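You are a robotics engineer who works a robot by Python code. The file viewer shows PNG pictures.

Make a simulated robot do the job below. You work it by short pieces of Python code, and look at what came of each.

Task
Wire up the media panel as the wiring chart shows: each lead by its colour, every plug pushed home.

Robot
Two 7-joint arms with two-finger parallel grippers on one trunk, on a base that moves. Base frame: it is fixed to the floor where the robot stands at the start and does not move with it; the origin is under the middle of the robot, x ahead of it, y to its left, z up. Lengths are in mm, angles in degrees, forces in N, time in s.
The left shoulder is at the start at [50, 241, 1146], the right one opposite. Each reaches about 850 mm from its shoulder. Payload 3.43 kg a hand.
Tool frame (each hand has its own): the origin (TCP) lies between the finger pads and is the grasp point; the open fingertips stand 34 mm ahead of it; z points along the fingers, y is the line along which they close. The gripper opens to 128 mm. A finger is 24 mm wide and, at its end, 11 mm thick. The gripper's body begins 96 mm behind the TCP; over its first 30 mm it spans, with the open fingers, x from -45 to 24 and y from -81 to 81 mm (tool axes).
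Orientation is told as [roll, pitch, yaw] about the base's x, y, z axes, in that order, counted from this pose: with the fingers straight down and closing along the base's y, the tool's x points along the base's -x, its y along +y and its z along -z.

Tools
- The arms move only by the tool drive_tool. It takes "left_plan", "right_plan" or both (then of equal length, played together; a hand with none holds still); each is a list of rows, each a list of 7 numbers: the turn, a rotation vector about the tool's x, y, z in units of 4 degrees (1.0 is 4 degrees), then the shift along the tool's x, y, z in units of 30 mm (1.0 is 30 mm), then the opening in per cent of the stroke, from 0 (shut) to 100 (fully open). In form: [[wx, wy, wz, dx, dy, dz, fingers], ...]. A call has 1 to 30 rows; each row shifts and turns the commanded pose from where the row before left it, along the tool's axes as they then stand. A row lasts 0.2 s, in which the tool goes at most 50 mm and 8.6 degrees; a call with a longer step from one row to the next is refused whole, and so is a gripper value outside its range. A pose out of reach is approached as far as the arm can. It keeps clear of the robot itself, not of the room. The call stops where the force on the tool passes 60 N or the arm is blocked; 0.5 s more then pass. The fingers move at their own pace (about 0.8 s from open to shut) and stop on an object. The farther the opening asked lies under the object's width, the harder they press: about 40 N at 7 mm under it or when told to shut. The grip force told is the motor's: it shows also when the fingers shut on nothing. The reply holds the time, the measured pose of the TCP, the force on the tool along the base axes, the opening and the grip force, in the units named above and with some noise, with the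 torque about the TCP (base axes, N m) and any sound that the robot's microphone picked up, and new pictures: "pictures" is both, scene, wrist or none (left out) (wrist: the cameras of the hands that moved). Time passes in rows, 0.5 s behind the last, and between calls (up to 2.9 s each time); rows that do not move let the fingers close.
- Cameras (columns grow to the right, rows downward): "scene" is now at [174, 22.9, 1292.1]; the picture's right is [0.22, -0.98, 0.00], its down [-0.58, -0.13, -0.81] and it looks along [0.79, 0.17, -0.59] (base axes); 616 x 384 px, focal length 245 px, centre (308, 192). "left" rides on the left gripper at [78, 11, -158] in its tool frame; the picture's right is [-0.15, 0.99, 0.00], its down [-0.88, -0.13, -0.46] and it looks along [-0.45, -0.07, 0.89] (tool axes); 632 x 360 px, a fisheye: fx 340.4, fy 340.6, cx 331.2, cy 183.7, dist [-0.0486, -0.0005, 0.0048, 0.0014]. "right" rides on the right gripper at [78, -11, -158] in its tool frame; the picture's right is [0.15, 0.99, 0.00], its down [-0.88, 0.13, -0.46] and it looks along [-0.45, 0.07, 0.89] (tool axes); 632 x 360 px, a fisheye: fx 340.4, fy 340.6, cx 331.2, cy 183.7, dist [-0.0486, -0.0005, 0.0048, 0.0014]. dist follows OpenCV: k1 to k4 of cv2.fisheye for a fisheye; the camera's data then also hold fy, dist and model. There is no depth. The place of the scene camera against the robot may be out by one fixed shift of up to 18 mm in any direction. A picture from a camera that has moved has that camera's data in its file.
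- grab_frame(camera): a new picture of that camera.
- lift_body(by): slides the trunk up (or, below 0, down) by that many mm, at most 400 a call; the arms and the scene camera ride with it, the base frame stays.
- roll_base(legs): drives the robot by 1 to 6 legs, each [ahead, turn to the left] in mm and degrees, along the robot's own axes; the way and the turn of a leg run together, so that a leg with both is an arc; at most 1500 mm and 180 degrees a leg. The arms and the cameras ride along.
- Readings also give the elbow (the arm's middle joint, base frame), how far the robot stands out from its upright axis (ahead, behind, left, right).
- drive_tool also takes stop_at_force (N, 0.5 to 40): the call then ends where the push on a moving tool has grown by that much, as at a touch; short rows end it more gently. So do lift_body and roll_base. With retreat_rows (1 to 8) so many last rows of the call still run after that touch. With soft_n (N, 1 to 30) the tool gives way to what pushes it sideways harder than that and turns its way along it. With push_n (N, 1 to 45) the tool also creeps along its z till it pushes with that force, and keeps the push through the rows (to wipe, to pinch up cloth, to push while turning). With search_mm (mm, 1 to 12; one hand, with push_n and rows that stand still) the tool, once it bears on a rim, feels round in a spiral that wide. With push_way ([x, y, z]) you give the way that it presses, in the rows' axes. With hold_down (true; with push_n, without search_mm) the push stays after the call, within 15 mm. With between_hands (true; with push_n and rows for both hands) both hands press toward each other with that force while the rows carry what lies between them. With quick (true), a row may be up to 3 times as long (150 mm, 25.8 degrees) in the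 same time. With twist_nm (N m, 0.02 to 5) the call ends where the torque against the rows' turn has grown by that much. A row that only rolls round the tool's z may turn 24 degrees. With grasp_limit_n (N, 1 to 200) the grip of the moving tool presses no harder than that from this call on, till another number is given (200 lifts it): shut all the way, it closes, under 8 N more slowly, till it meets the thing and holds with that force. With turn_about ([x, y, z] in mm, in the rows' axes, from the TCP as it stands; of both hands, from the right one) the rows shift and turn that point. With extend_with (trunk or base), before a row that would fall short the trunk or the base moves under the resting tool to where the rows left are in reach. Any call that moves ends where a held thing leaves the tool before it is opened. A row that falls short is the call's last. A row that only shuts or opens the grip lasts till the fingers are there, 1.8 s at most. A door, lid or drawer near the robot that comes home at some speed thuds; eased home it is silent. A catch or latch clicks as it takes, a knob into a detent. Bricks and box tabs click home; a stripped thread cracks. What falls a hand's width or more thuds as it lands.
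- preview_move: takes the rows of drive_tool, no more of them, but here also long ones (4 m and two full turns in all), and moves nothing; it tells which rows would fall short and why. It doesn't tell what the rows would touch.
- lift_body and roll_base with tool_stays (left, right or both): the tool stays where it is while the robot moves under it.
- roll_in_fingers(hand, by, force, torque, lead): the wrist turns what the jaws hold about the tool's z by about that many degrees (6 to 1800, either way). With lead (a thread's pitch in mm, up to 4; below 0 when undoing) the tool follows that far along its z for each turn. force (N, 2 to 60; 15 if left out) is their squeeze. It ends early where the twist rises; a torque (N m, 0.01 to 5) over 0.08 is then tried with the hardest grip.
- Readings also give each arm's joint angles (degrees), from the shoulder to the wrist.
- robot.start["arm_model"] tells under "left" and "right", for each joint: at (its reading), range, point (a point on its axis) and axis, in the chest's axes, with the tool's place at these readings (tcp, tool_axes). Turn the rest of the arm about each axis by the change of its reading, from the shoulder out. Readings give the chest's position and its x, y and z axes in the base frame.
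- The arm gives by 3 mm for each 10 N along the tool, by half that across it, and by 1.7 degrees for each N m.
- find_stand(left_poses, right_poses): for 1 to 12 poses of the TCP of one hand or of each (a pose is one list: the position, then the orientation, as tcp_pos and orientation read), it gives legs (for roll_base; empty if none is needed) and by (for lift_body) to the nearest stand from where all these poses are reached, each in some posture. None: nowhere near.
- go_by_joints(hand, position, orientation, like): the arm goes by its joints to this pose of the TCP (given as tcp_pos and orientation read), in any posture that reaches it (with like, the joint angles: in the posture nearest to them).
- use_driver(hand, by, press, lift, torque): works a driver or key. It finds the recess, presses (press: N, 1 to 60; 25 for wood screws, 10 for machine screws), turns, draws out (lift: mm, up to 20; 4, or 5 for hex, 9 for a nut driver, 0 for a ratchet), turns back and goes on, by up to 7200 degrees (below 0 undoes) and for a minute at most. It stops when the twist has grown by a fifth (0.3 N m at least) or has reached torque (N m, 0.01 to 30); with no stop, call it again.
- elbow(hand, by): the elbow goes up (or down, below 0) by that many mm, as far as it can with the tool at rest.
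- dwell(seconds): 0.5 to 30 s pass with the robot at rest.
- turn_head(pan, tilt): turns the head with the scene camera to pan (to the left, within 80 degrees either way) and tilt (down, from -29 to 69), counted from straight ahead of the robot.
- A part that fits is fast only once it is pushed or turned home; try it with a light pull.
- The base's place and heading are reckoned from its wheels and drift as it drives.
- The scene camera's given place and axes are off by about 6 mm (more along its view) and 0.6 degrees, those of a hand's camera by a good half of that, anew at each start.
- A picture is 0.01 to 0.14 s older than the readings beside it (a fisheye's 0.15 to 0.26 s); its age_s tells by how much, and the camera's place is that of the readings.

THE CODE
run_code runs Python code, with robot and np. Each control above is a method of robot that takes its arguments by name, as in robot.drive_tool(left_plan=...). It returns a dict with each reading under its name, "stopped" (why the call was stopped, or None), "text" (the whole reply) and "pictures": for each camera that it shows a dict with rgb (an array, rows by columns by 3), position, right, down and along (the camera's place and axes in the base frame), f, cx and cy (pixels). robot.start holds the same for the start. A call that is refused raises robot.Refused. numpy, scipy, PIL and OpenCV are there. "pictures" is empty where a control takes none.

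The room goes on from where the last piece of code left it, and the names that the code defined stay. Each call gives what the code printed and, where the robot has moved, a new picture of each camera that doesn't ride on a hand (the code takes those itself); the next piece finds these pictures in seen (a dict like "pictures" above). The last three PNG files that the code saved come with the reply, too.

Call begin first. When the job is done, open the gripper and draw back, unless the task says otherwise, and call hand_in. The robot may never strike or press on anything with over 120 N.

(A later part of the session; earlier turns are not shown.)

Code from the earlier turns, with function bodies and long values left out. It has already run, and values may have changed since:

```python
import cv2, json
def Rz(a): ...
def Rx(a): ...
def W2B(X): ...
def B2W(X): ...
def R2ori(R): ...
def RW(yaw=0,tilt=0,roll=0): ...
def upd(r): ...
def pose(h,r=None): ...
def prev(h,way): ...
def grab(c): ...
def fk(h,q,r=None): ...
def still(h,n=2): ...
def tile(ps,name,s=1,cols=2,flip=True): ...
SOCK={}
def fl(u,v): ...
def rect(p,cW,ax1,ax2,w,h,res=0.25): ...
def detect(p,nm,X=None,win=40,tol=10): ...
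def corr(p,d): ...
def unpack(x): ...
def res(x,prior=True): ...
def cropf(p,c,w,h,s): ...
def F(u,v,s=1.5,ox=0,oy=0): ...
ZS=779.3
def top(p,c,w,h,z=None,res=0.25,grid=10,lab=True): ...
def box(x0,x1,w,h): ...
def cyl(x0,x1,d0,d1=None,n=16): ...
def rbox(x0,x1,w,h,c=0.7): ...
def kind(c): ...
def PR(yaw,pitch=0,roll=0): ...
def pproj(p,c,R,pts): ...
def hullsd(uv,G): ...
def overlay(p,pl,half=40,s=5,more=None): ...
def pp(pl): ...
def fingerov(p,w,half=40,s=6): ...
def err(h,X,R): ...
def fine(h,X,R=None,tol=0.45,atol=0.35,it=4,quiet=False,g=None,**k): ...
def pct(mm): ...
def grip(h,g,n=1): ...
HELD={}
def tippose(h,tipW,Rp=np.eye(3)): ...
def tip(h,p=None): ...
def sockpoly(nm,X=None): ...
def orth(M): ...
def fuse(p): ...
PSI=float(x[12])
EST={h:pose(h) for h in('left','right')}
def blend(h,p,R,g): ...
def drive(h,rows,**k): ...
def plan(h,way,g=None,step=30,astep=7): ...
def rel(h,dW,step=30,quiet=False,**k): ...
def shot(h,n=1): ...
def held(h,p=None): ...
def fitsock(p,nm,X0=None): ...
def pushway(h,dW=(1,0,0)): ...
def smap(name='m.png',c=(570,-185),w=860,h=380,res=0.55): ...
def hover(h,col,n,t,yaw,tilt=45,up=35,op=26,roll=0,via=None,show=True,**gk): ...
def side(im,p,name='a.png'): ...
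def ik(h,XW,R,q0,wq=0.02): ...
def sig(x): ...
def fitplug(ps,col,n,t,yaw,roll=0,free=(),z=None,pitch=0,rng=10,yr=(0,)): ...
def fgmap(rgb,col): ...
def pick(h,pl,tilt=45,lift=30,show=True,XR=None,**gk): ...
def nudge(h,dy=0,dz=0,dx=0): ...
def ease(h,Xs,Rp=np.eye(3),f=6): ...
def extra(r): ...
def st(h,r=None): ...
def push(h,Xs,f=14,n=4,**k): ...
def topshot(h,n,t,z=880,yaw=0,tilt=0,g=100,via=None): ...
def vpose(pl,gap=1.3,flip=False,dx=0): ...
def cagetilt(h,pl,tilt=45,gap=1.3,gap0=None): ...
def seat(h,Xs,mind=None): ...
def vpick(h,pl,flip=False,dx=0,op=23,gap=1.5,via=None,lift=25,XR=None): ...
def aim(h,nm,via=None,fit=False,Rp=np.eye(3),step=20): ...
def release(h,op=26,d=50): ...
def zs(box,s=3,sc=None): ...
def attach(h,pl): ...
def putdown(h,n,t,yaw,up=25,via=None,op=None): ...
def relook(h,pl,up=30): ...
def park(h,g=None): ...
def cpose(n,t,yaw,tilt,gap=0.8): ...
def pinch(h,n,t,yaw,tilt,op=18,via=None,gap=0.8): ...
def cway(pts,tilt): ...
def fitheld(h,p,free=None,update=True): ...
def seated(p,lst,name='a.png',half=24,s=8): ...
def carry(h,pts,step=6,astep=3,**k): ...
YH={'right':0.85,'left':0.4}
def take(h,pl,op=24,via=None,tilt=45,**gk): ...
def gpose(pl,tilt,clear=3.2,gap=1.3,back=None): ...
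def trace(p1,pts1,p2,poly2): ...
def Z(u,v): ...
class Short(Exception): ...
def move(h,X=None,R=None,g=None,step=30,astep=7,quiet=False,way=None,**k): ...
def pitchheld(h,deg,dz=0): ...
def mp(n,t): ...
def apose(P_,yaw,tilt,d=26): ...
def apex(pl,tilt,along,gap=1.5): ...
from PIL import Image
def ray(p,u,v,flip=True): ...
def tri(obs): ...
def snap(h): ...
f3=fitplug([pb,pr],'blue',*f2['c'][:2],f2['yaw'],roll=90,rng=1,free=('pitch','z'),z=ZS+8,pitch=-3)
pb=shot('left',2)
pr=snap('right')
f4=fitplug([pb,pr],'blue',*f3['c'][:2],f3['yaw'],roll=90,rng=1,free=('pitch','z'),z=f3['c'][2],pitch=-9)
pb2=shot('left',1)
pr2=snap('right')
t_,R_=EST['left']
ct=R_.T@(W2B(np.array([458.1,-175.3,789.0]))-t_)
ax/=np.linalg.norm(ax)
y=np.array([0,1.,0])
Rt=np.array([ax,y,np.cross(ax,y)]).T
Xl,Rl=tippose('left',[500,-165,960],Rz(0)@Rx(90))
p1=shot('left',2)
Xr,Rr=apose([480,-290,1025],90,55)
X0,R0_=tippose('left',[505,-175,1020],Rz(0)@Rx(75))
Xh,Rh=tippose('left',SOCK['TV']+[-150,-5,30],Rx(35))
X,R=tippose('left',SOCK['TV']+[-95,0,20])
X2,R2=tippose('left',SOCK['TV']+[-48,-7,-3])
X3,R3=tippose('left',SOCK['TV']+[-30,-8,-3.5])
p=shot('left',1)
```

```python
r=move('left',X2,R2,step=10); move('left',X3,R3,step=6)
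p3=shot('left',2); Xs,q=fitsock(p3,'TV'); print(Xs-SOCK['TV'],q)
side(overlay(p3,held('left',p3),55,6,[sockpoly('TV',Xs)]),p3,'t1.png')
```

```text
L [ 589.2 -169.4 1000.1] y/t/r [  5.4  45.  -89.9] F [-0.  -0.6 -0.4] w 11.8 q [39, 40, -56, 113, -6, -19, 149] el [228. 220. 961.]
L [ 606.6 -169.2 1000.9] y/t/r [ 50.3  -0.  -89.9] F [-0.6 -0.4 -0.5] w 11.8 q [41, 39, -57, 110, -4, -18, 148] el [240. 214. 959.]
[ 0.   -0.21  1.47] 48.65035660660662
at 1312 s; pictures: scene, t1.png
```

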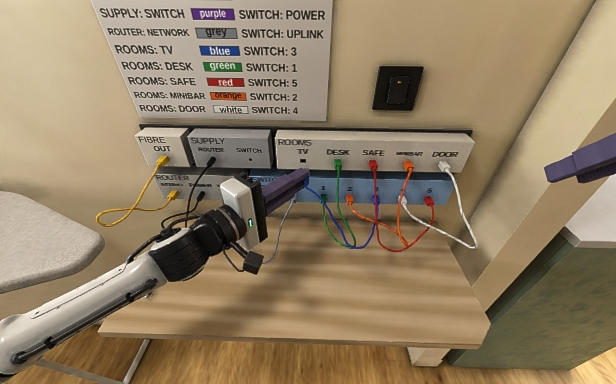

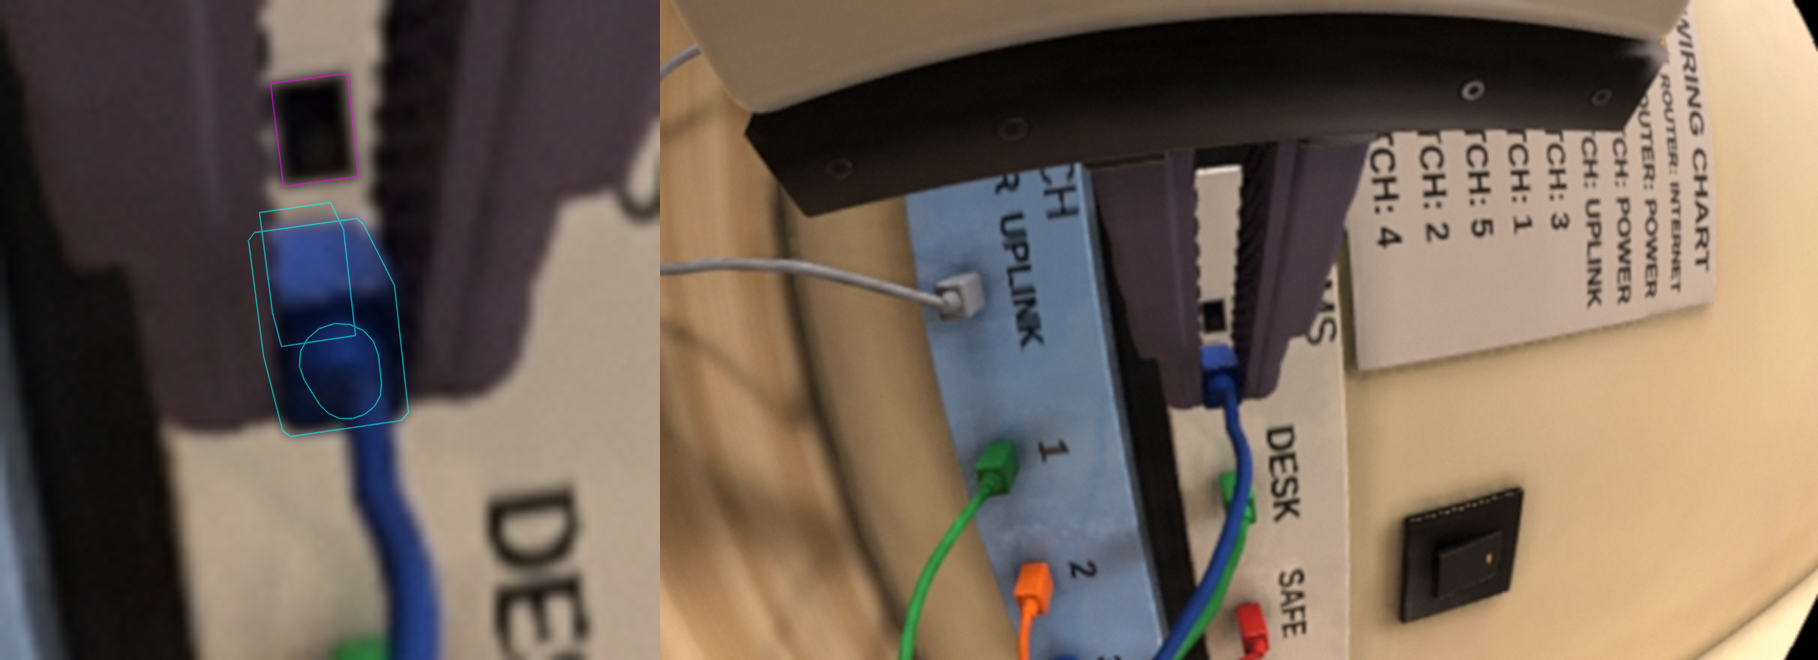

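```python
nudge('left',0.1,0.2); ok=seat('left',Xs); print(ok)
p=shot('left',1); side(overlay(p,held('left',p),50,5,[sockpoly('TV',Xs)]),p,'t1.png')
```

```text
before [-4.33  0.26  0.61]
  >> stopped in row 15 (left hand): the force on the tool changed by as muc
L [ 641.7 -161.6 1005.6] y/t/r [ 69.2 -18.4 -89.7] F [ 0.6 -1.3 -2.5] w 11.8 q [46, 38, -59, 102, 0, -14, 147] el [262. 210. 979.]
depth [ 5.59  0.46 -0.3 ]
  >> heard: snap
push 16 depth [10.93  0.01 -0.58] F [-11.43   2.05  -3.3 ] w 11.8
push 16 depth [10.88 -0.07 -0.41] F [-16.86   2.97  -4.6 ] w 11.8
True
at 1321 s; pictures: scene, t1.png
```

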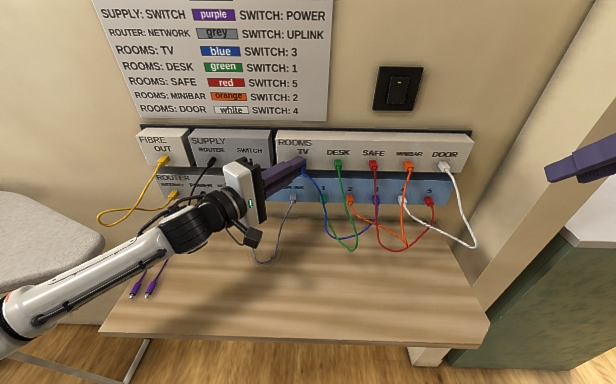

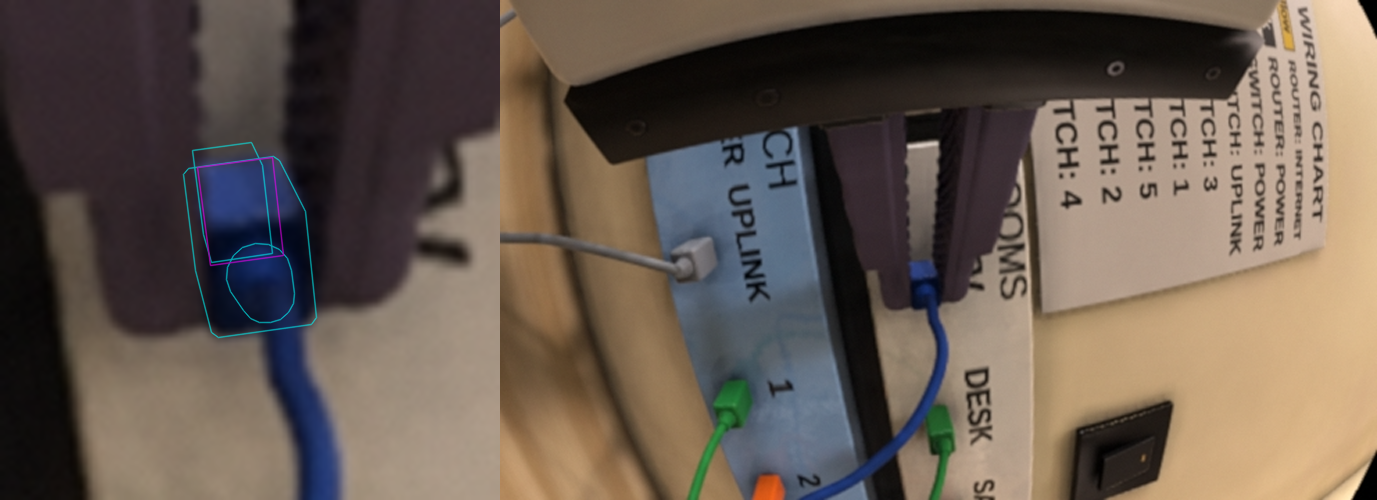

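```python
release('left',d=35)
X0=B2W(EST['left'][0]); R0_=EST['left'][1].copy()
r=move('left',way=[(X0+[-70,-5,25],R0_),([505,-110,1050],Rh),([480,-20,1080],RW(-10,35)),([470,190,1130],RW(0,35))],step=15,astep=6,g=pct(30))
smap()
```

```text
L [ 468.6  189.1 1126.7] y/t/r [-0.2 34.8 -0.4] F [ 0.7 -0.3  1. ] w 29.8 q [108, 82, -73, 116, 89, -90, 32] el [ 121.  334. 1168.]
at 1333 s; pictures: scene, m.png
```

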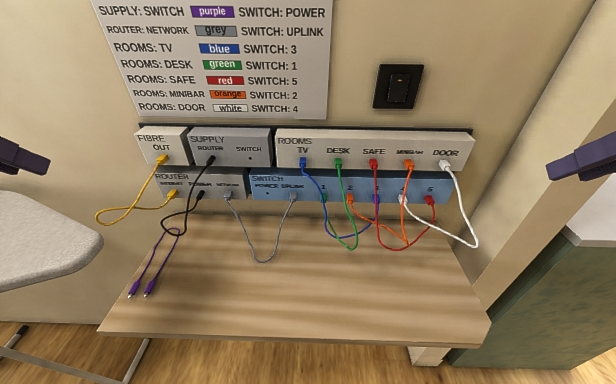

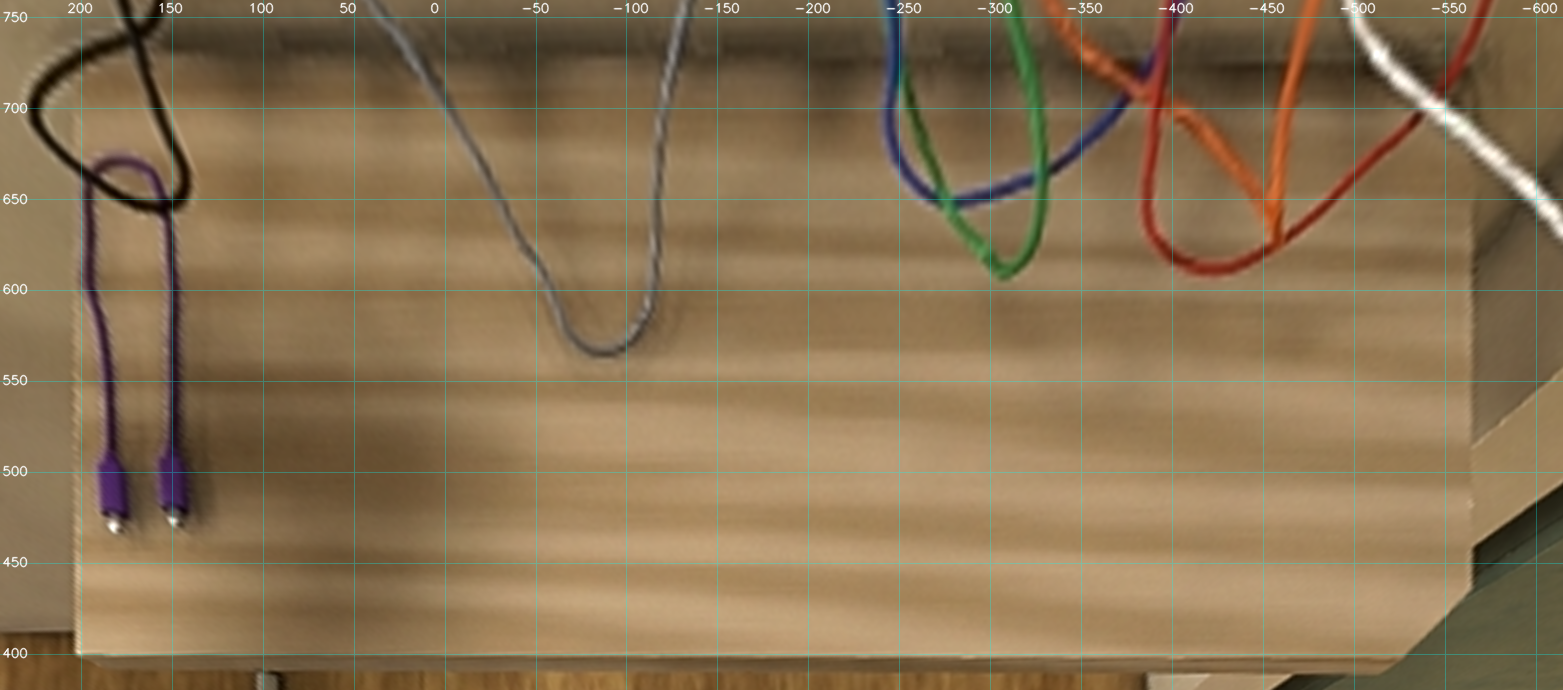

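```python
q=dict(col='purple',c=np.array([490,149,785.2]),yaw=0)
X,R=apex(q,30,-7,gap=1.0)
r=move('left',way=[([430,150,1060],RW(0,20)),([430,145,930],RW(0,22)),(X+[-25,0,45],R)],g=pct(45),step=20)
p=shot('left',2); pl=fitplug(p,'purple',490,149,180,rng=3,yr=(-10,0,10)); pp(pl)
plB=fitplug(p,'purple',490,183,180,rng=3,yr=(-10,0,10)); pp(plB)
side(overlay(p,pl,60,4),p,'t1.png')
```

```text
L [452.8 148.9 861.3] y/t/r [ 0.3 29.9 -0.1] F [ 0.4 -0.1  0.2] w 44.4 q [76, 85, -93, 128, 54, -57, 53] el [ 110.  335. 1132.]
purple [495.57 145.48 785.2 ] yaw 182.6 pitch 0.0 roll 0.0 cost 23.2
purple [491.51 178.36 785.2 ] yaw 185.7 pitch 0.0 roll 0.0 cost 38.3
at 1337 s; pictures: scene, t1.png
```

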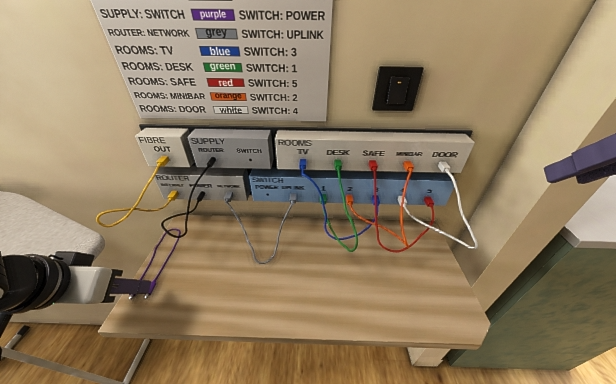

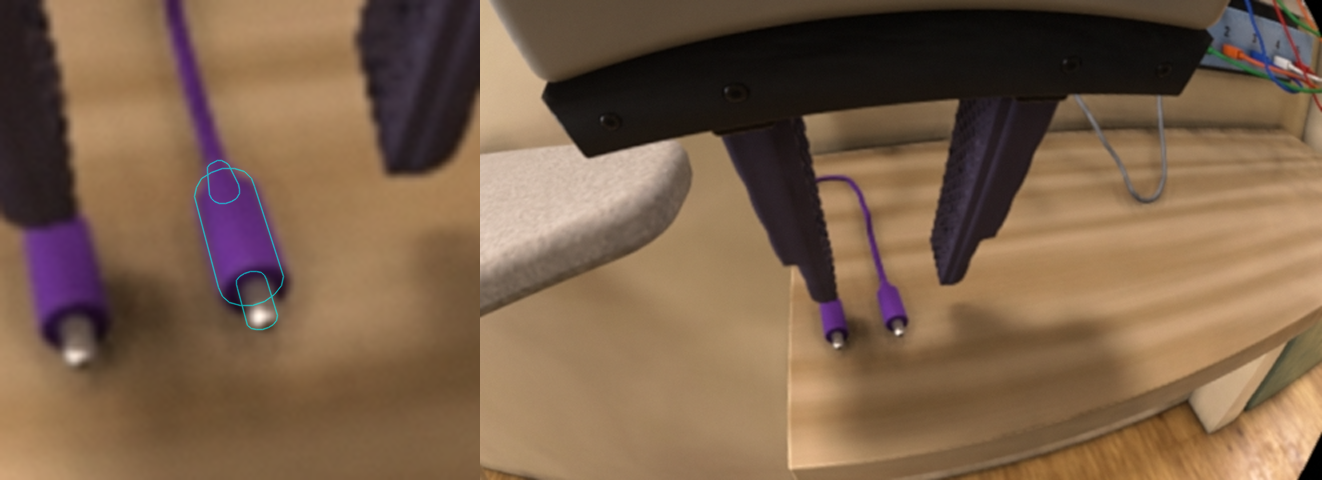

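```python
q=dict(pl); q['yaw']=pl['yaw']-180
p1=vpick('left',pl,op=21,lift=3,XR=apex(q,30,-8,gap=1.0))
if p1 is not None:
    carry('left',[(470,110,3,190),(455,40,3,203)],astep=3); smap('m1.png')
```

```text
at [-0.42  0.14 -0.46] F [0.57 0.64 1.  ]
width 11.2
L [441.5  33.9 819.5] y/t/r [22.8 30.1  0. ] F [-0.2  0.8  0.1] w 11.2 q [71, 54, -96, 131, 38, -88, 103] el [ 251.  273. 1077.]
at 1347 s; pictures: scene, c.png, m1.png
```

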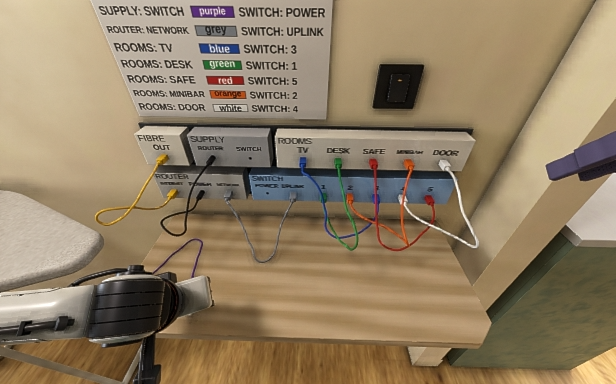

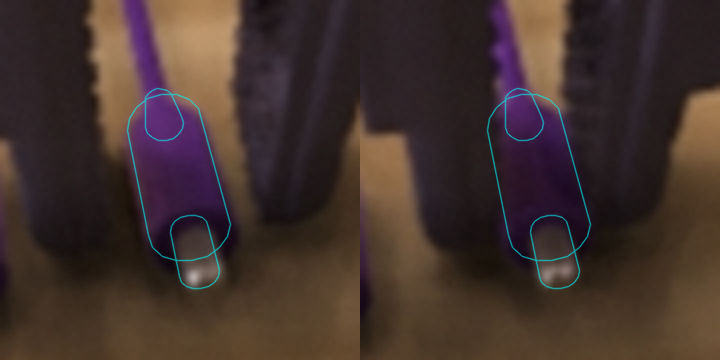

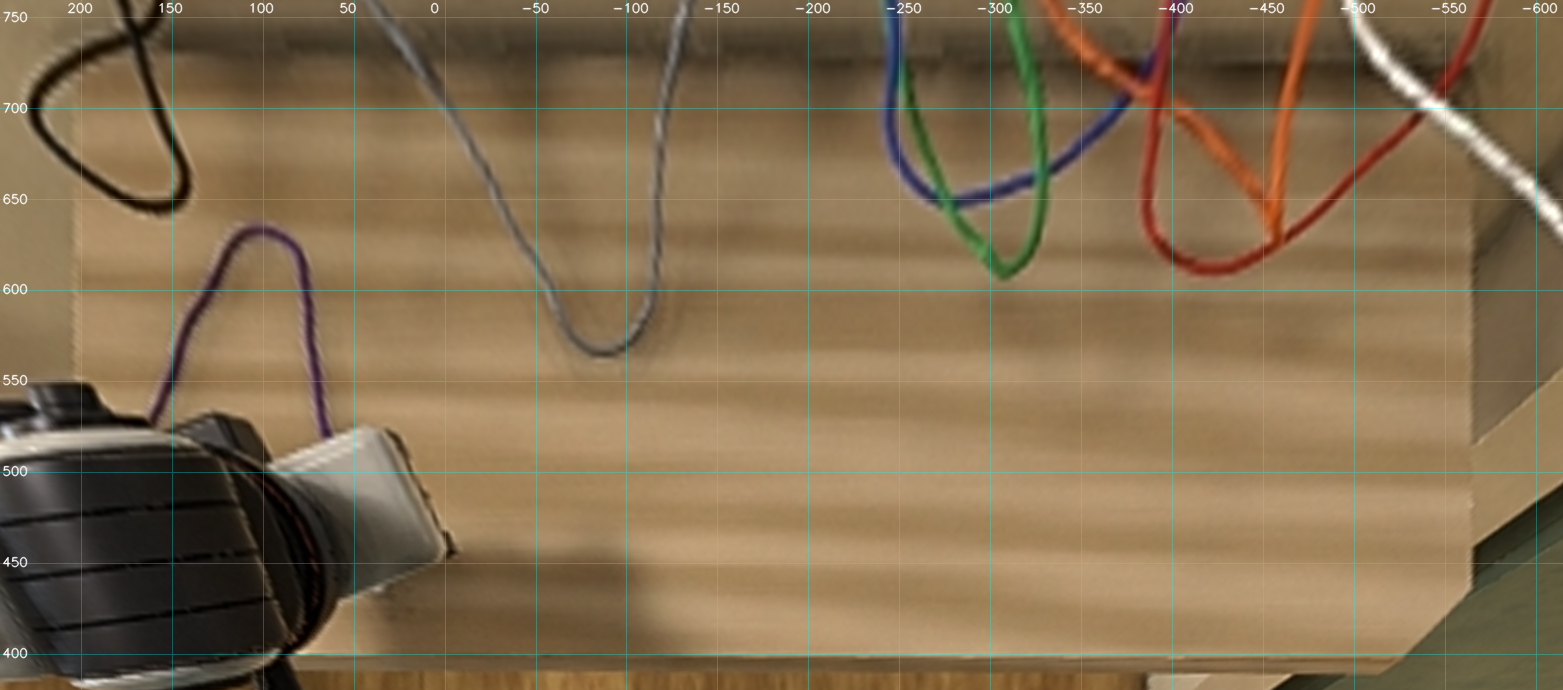

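```python
pa=shot('left',1)
carry('left',[(452,-40,3,220),(460,-120,3,238)],astep=3)
pb=shot('left',1); tile([pa,pb],'t1.png',1.3,2); smap('m1.png')
```

```text
L [ 452.2 -130.6  818.4] y/t/r [58.2 30.1  0.3] F [-0.3  0.1 -0.6] w 11.2 q [79, 8, -101, 98, 62, -105, 148] el [ 375.   59. 1083.]
at 1355 s; pictures: scene, t1.png, m1.png
```

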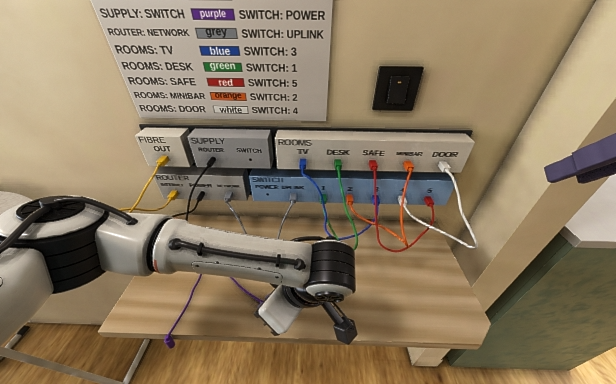

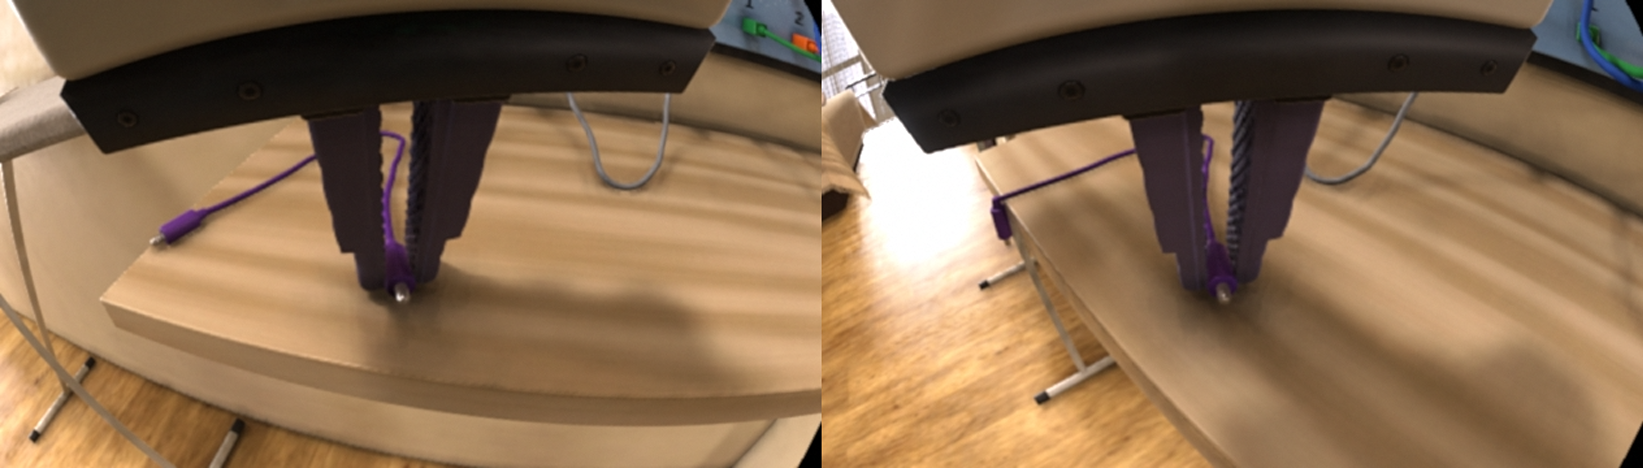

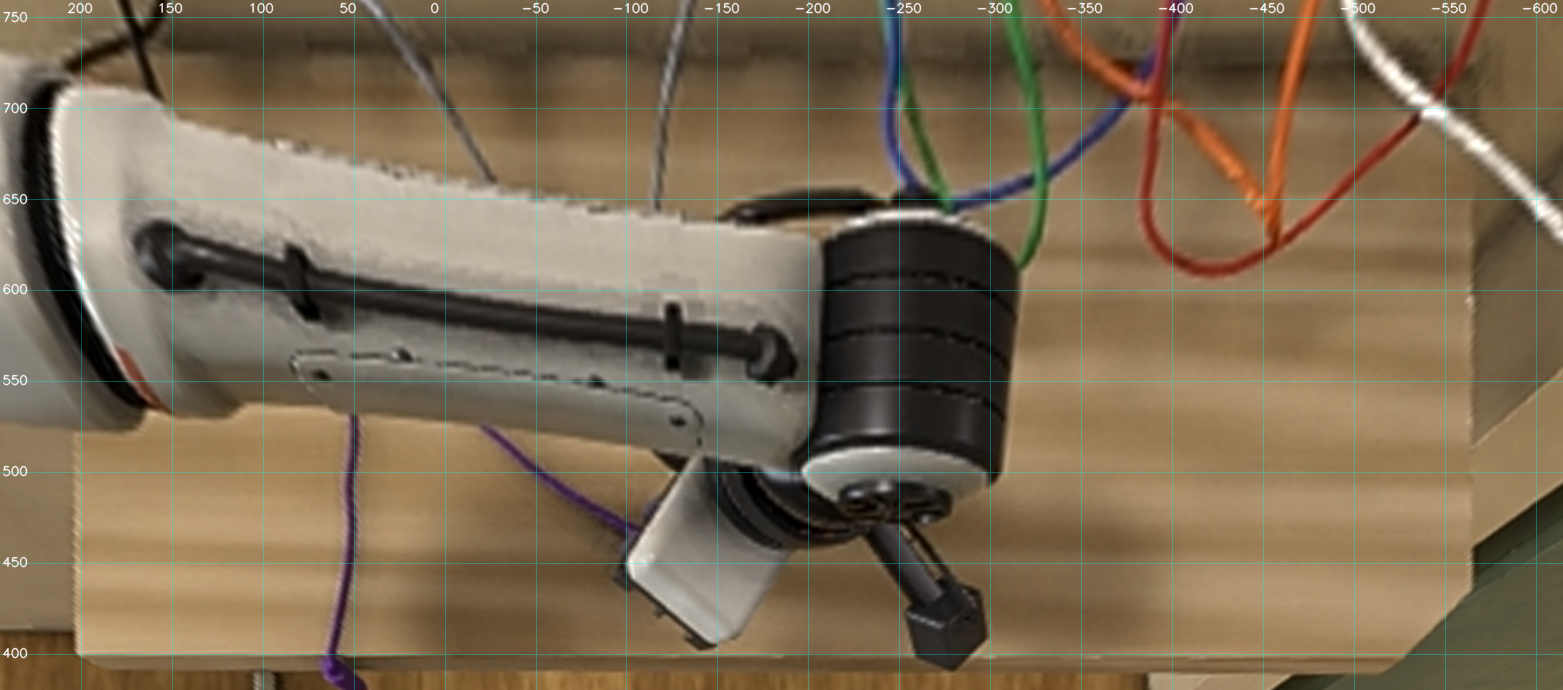

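```python
carry('left',[(470,-60,3,220),(475,0,3,200),(490,25,3,188)],astep=3)
pa=shot('left',1)
carry('left',[(535,28,3,188)],step=4)
pb=shot('left',1); tile([pa,pb],'t1.png',1.3,2); smap('m1.png')
```

```text
L [476.2  24.1 821.8] y/t/r [ 7.9 29.9  0. ] F [-0.7  0.9 -0.8] w 11.2 q [93, 52, -119, 126, 43, -67, 95] el [ 268.  268. 1141.]
L [521.3  25.8 820.3] y/t/r [ 8.  29.9  0.1] F [-0.2 -0.2  0.3] w 11.2 q [92, 49, -116, 117, 47, -64, 90] el [ 277.  258. 1142.]
at 1364 s; pictures: scene, t1.png, m1.png
```

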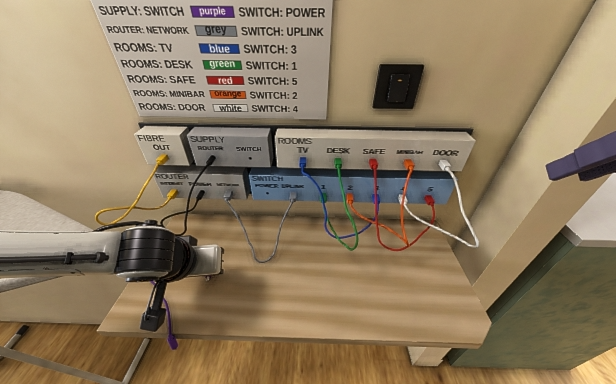

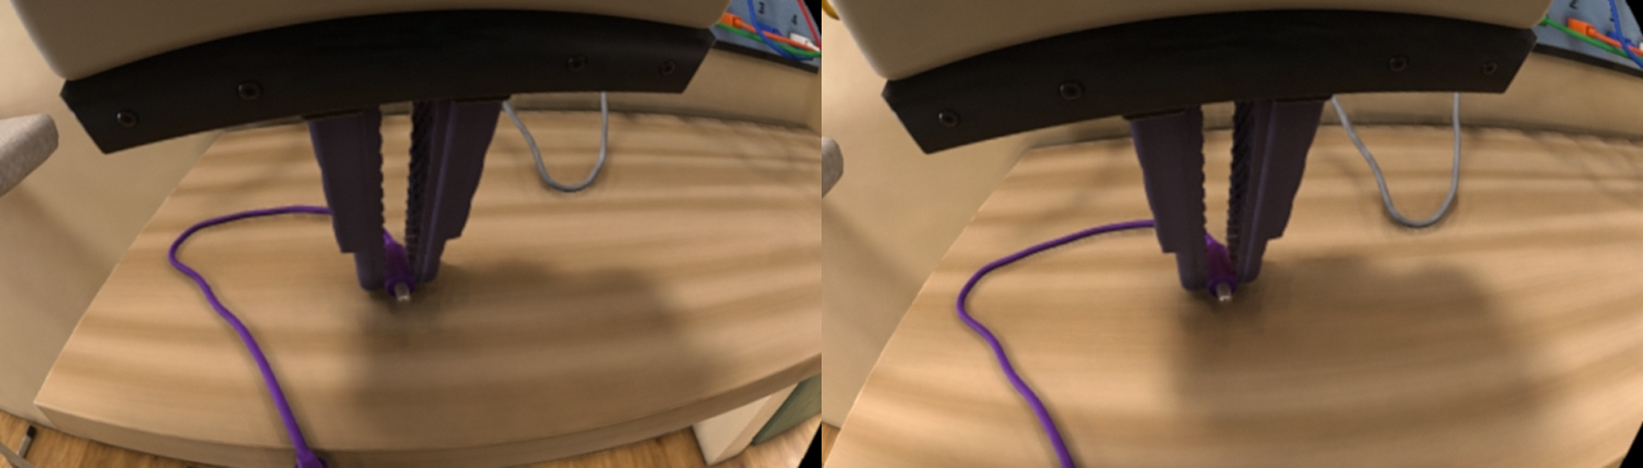

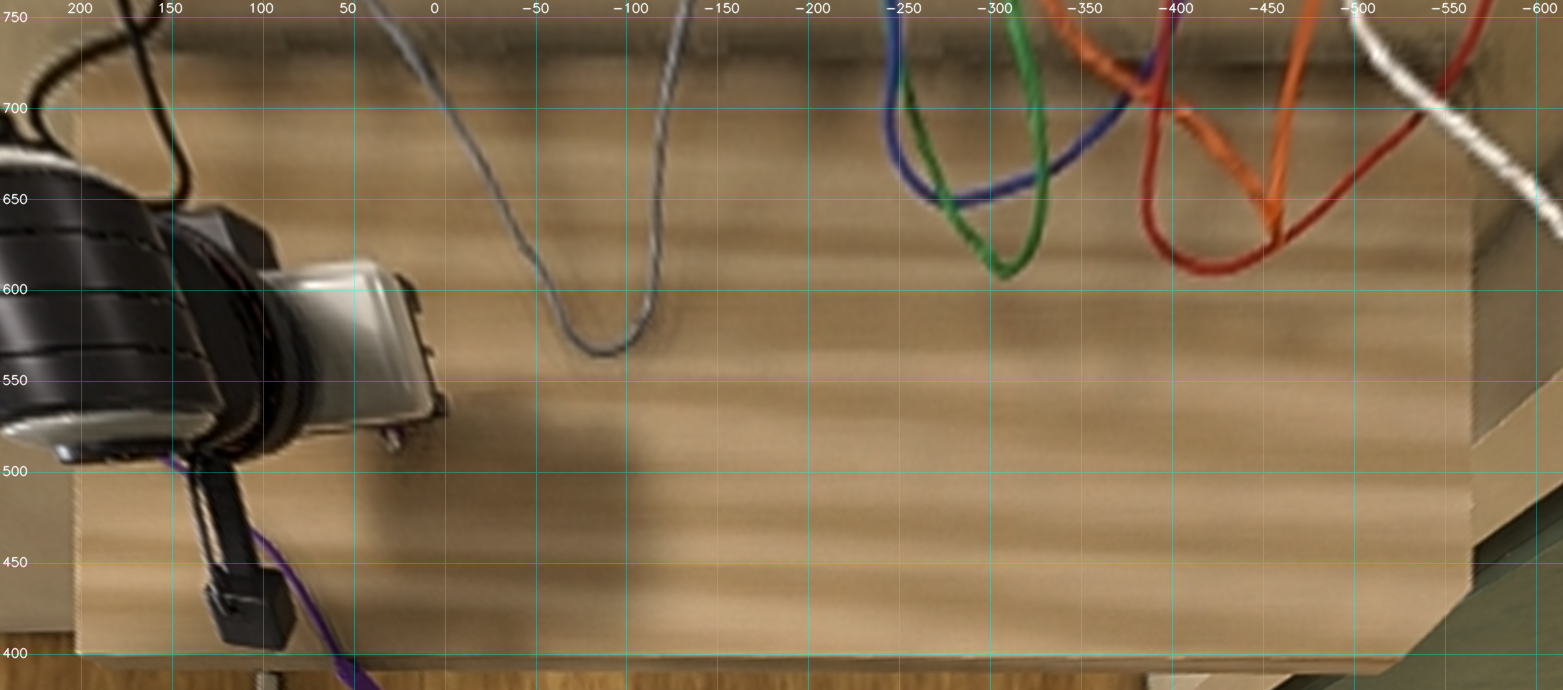

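```python
Image.fromarray(top(pb,(480,90),260,200,z=ZS+2,res=0.35,grid=20)).save('t2.png')
def hpose(h,P,hd,tl):
    R=RW(hd,tl); return B2W(W2B(P)-R@HELD[h]['ct']),R
for P,hd,tl in [((560,-170,1080),40,50),((570,-150,1090),20,50),((580,-100,1110),0,45),((580,-60,1130),-10,50)]:
    print(P,hd,tl,np.linalg.norm(np.array(P)+[15,5,0]-[400,55,780]).round())
    prev('left',[hpose('left',(490,-30,880),15,35),hpose('left',(510,-90,1000),hd,tl),hpose('left',P,hd,tl)])
```

```text
(560, -170, 1080) 40 50 411.0
every row is in reach
(570, -150, 1090) 20 50 413.0
every row is in reach
(580, -100, 1110) 0 45 412.0
every row is in reach
(580, -60, 1130) -10 50 415.0
every row is in reach
at 1364 s; pictures: scene, t2.png
```

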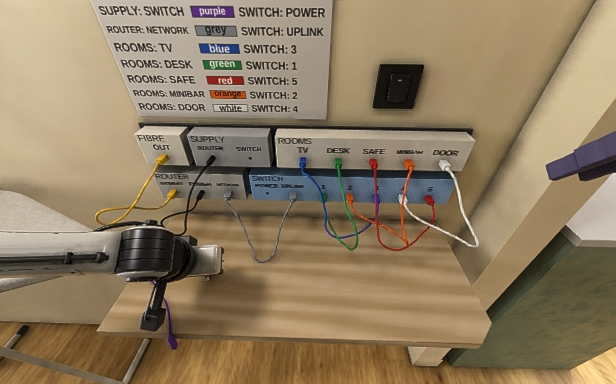

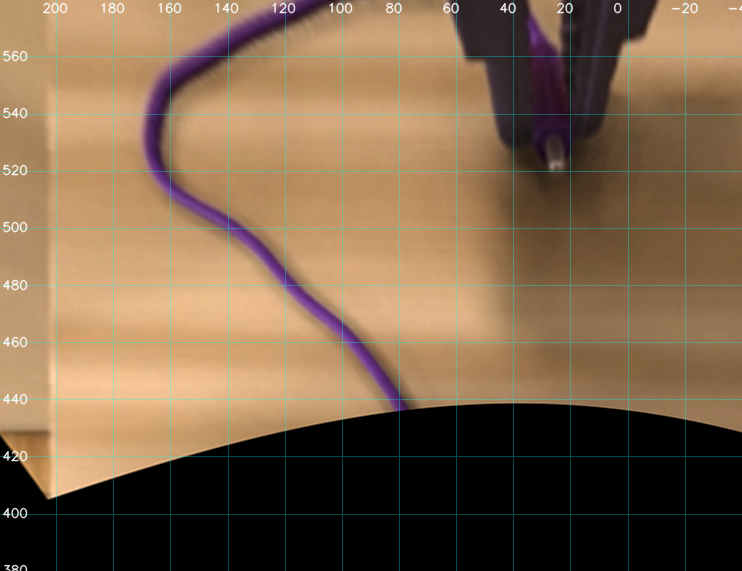

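```python
r=move('left',way=[hpose('left',(500,-40,800),25,30),hpose('left',(500,-110,900),40,35),hpose('left',(525,-140,1000),40,42)],step=10,astep=4)
sa=grab('scene'); pa=shot('left',1)
r=move('left',way=[hpose('left',(560,-160,1050),40,48)],step=5,astep=4)
sb=grab('scene'); pb=shot('left',1)
Image.fromarray(np.vstack([np.hstack([sa['rgb'],sb['rgb']]),np.hstack([pa['rgb'][::-1,::-1][:,:616],pb['rgb'][::-1,::-1][:,:616]])])).save('t1.png')
```

```text
L [ 507.8 -155.9 1026.6] y/t/r [39.8 42.1  0.1] F [-0.1  0.4  0.3] w 11.2 q [117, 3, -106, 99, 82, -100, 129] el [ 354.   31. 1276.]
L [ 541.1 -175.7 1074.9] y/t/r [40.2 48.   0. ] F [ 0.3  0.7 -0.3] w 11.2 q [119, -3, -105, 87, 80, -102, 122] el [ 345.   -1. 1293.]
at 1375 s; pictures: scene, t1.png
```

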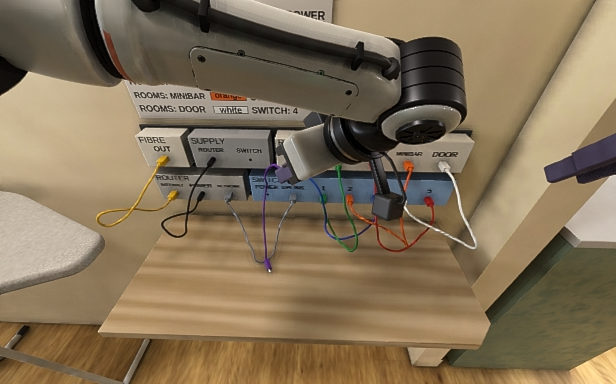

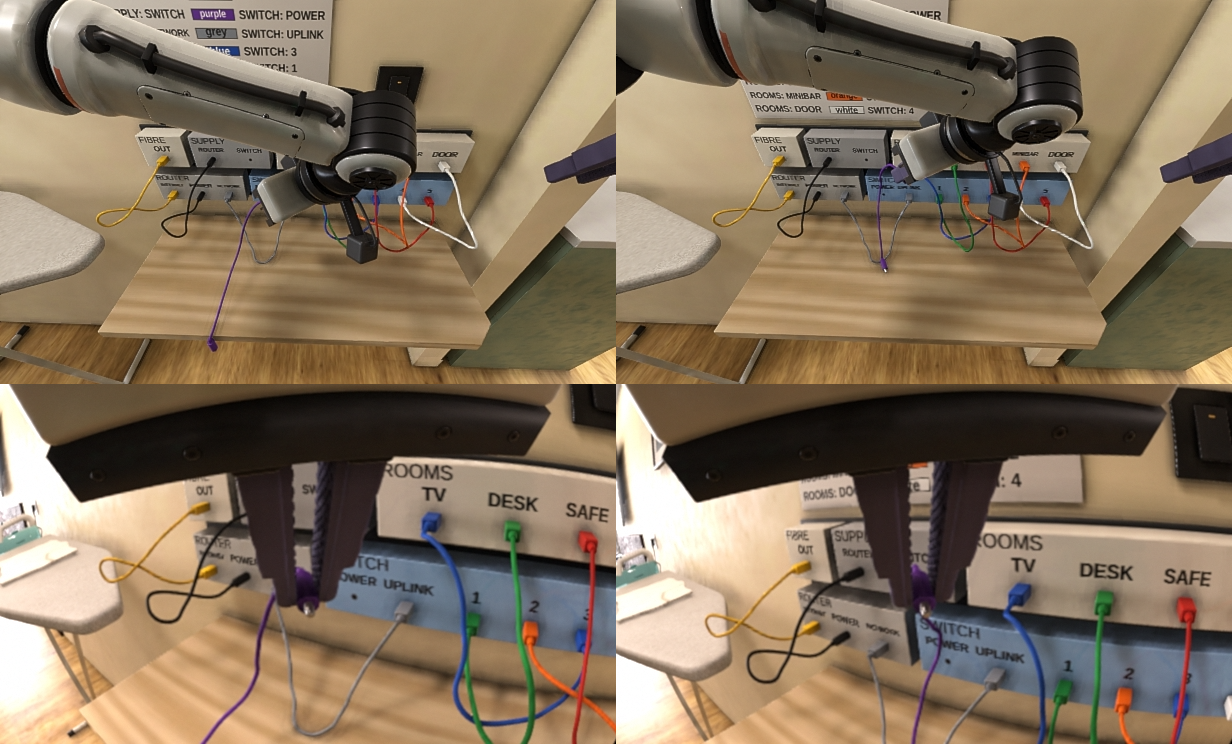

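```python
way=[hpose('left',(500,-130,1050),0,50),hpose('left',(455,-130,1050),-50,55),hpose('left',(450,-170,1050),-80,55),hpose('left',(450,-235,1050),-85,55)]
prev('left',way)
r=move('left',way=way,step=6,astep=4)
r=robot.dwell(seconds=1.5); upd(r)
pa=shot('left',1); Image.fromarray(pa['rgb'][::-1,::-1]).save('t1.png')
```

```text
every row is in reach
L [ 448.8 -209.6 1070.8] y/t/r [-85.   54.8   0. ] F [ 0.1 -0.1 -0.5] w 10.9 q [109, 46, -100, 113, 131, -38, -35] el [ 284.  245. 1214.]
at 1387 s; pictures: scene, t1.png
```

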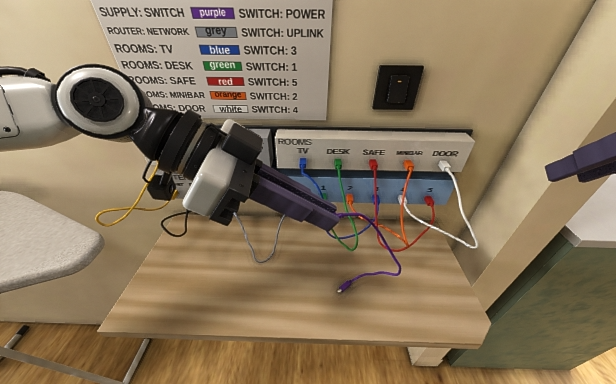

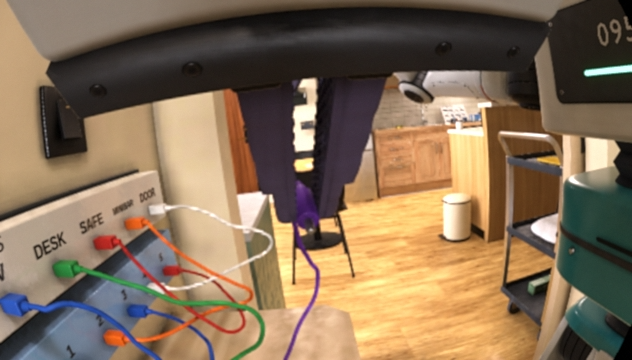

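```python
way=[hpose('left',(445,-225,1100),-85,50),hpose('left',(455,-120,1105),-88,45),hpose('left',(470,-20,1105),-90,42)]
prev('left',way+[hpose('left',(470,-20,950),-90,35),hpose('left',(450,-40,790),-90,30)])
r=move('left',way=way,step=6,astep=4)
r=robot.dwell(seconds=2); upd(r)
pr=snap('right'); Image.fromarray(pr['rgb'][::-1,::-1]).save('t1.png'); zs((150,100,400,345),4)
```

```text
every row is in reach
L [ 469.     0.8 1132.6] y/t/r [-89.7  42.    0.2] F [0.5 0.2 0.3] w 10.9 q [116, 61, -96, 93, 139, -82, -55] el [ 213.  292. 1218.]
at 1400 s; pictures: scene, t1.png
```

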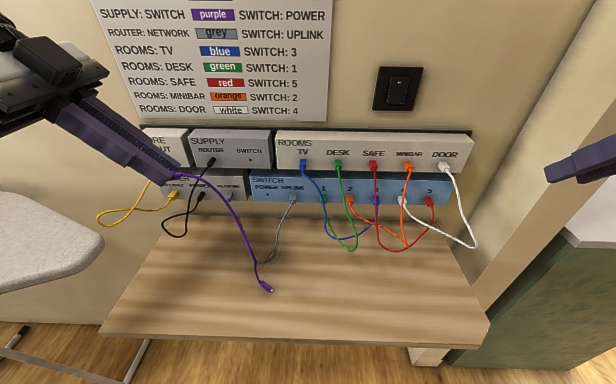

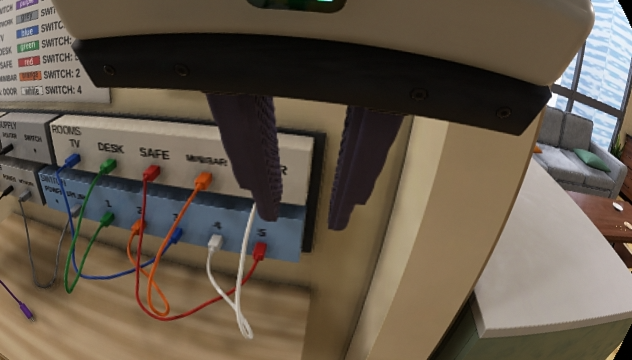

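```python
way=[hpose('left',(460,-20,1080),-45,38),hpose('left',(465,-35,1040),5,35),hpose('left',(455,-60,980),50,32),hpose('left',(445,-95,900),65,30)]
prev('left',way+[hpose('left',(440,-135,790),72,30)])
r=move('left',way=way,step=7,astep=4)
pa=shot('left',2); Image.fromarray(pa['rgb'][::-1,::-1]).save('t1.png'); smap()
```

```text
every row is in reach
L [ 439.1 -106.2  930.5] y/t/r [64.7 30.3  0. ] F [ 0.1  0.3 -0.7] w 11.3 q [115, 6, -117, 106, 96, -89, 155] el [ 354.   51. 1272.]
at 1412 s; pictures: scene, t1.png, m.png
```

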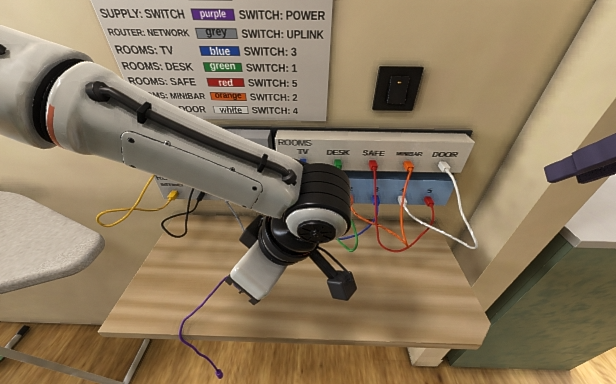

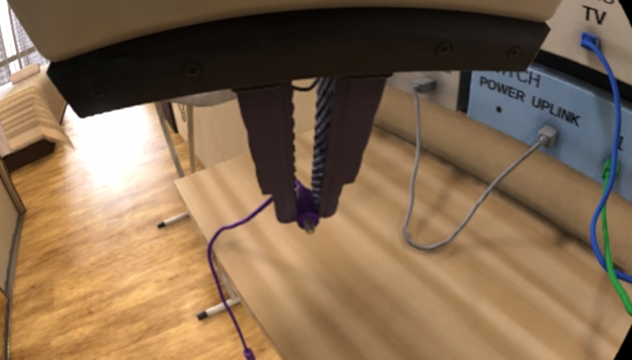

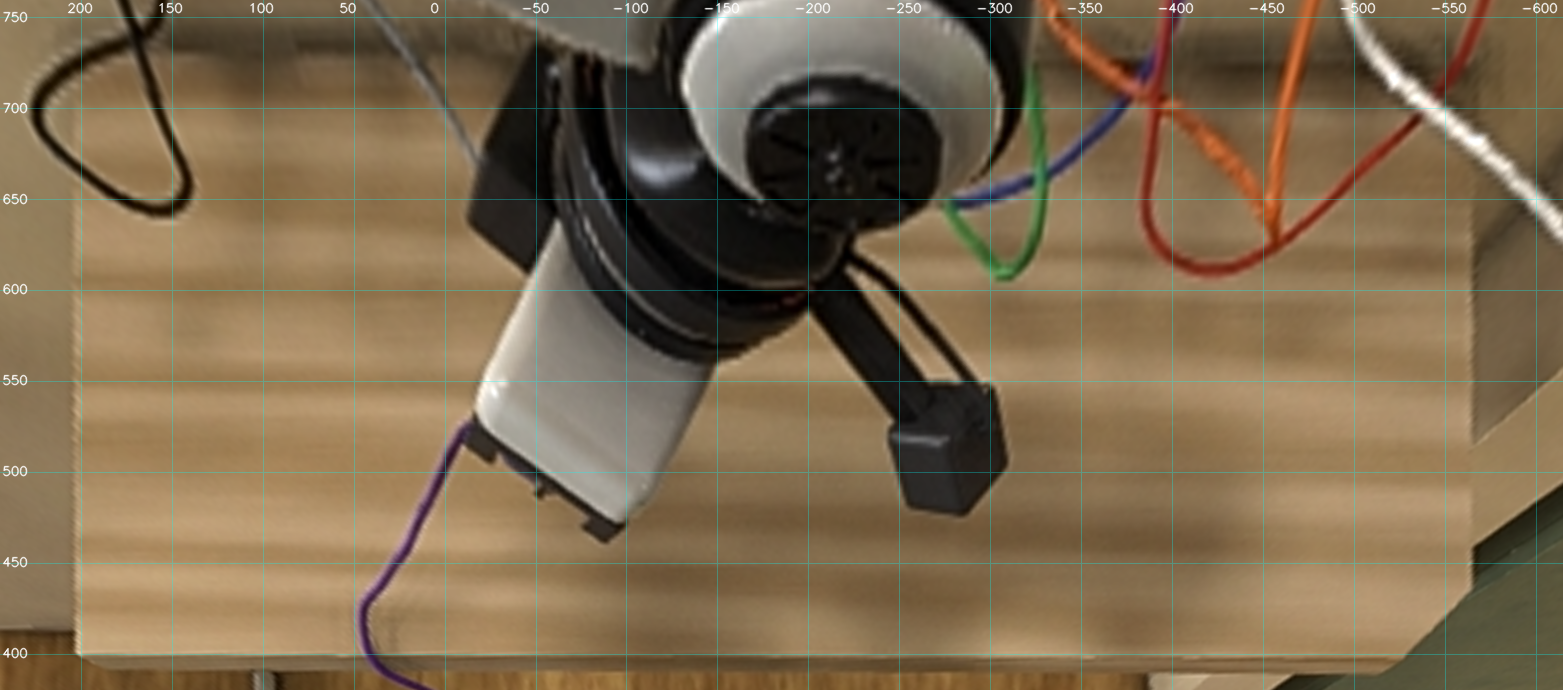

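```python
way=[hpose('left',(490,-110,980),50,35),hpose('left',(535,-140,1060),35,45),hpose('left',(550,-150,1110),20,50)]
prev('left',way+[hpose('left',(520,-120,1130),-30,55),hpose('left',(400,0,1110),-70,60),hpose('left',(300,100,1010),-80,55),hpose('left',(230,160,880),-80,45)])
r=move('left',way=way,step=6,astep=4)
upd(robot.dwell(seconds=2))
pr=snap('right'); Image.fromarray(pr['rgb'][::-1,::-1]).save('t1.png')
```

```text
every row is in reach
L [ 526.8 -159.4 1134.9] y/t/r [20.2 49.8  0. ] F [0.3 0.8 0.1] w 11.0 q [134, 9, -107, 105, 83, -88, 109] el [ 297.   64. 1356.]
at 1423 s; pictures: scene, t1.png
```

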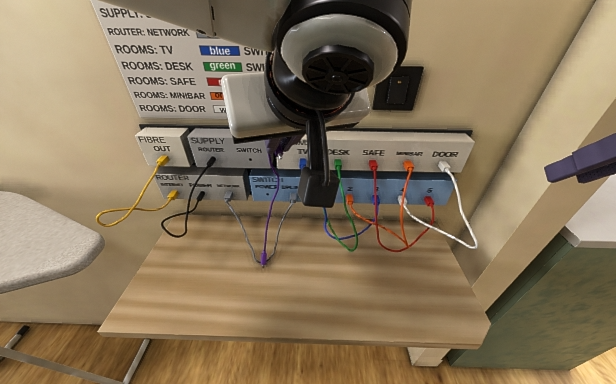

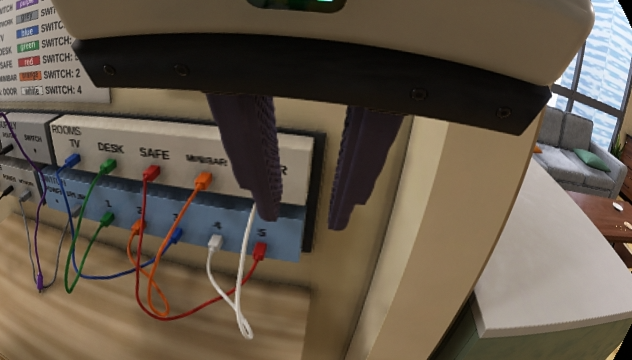

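```python
way=[hpose('left',(510,-140,1130),0,50),hpose('left',(490,-125,1130),-30,45),hpose('left',(480,-115,1125),-55,40)]
r=move('left',way=way,step=5,astep=3)
upd(robot.dwell(seconds=2))
pr=snap('right'); Image.fromarray(cv2.resize(pr['rgb'][::-1,::-1][60:,:300],None,fx=2,fy=2,interpolation=cv2.INTER_CUBIC)).save('t1.png'); smap()
```

```text
L [ 468.9  -98.1 1152.9] y/t/r [-55.2  40.   -0.1] F [-0.6 -0.3 -0.9] w 11.4 q [123, 54, -93, 115, 113, -64, 7] el [ 229.  274. 1256.]
at 1432 s; pictures: scene, t1.png, m.png
```

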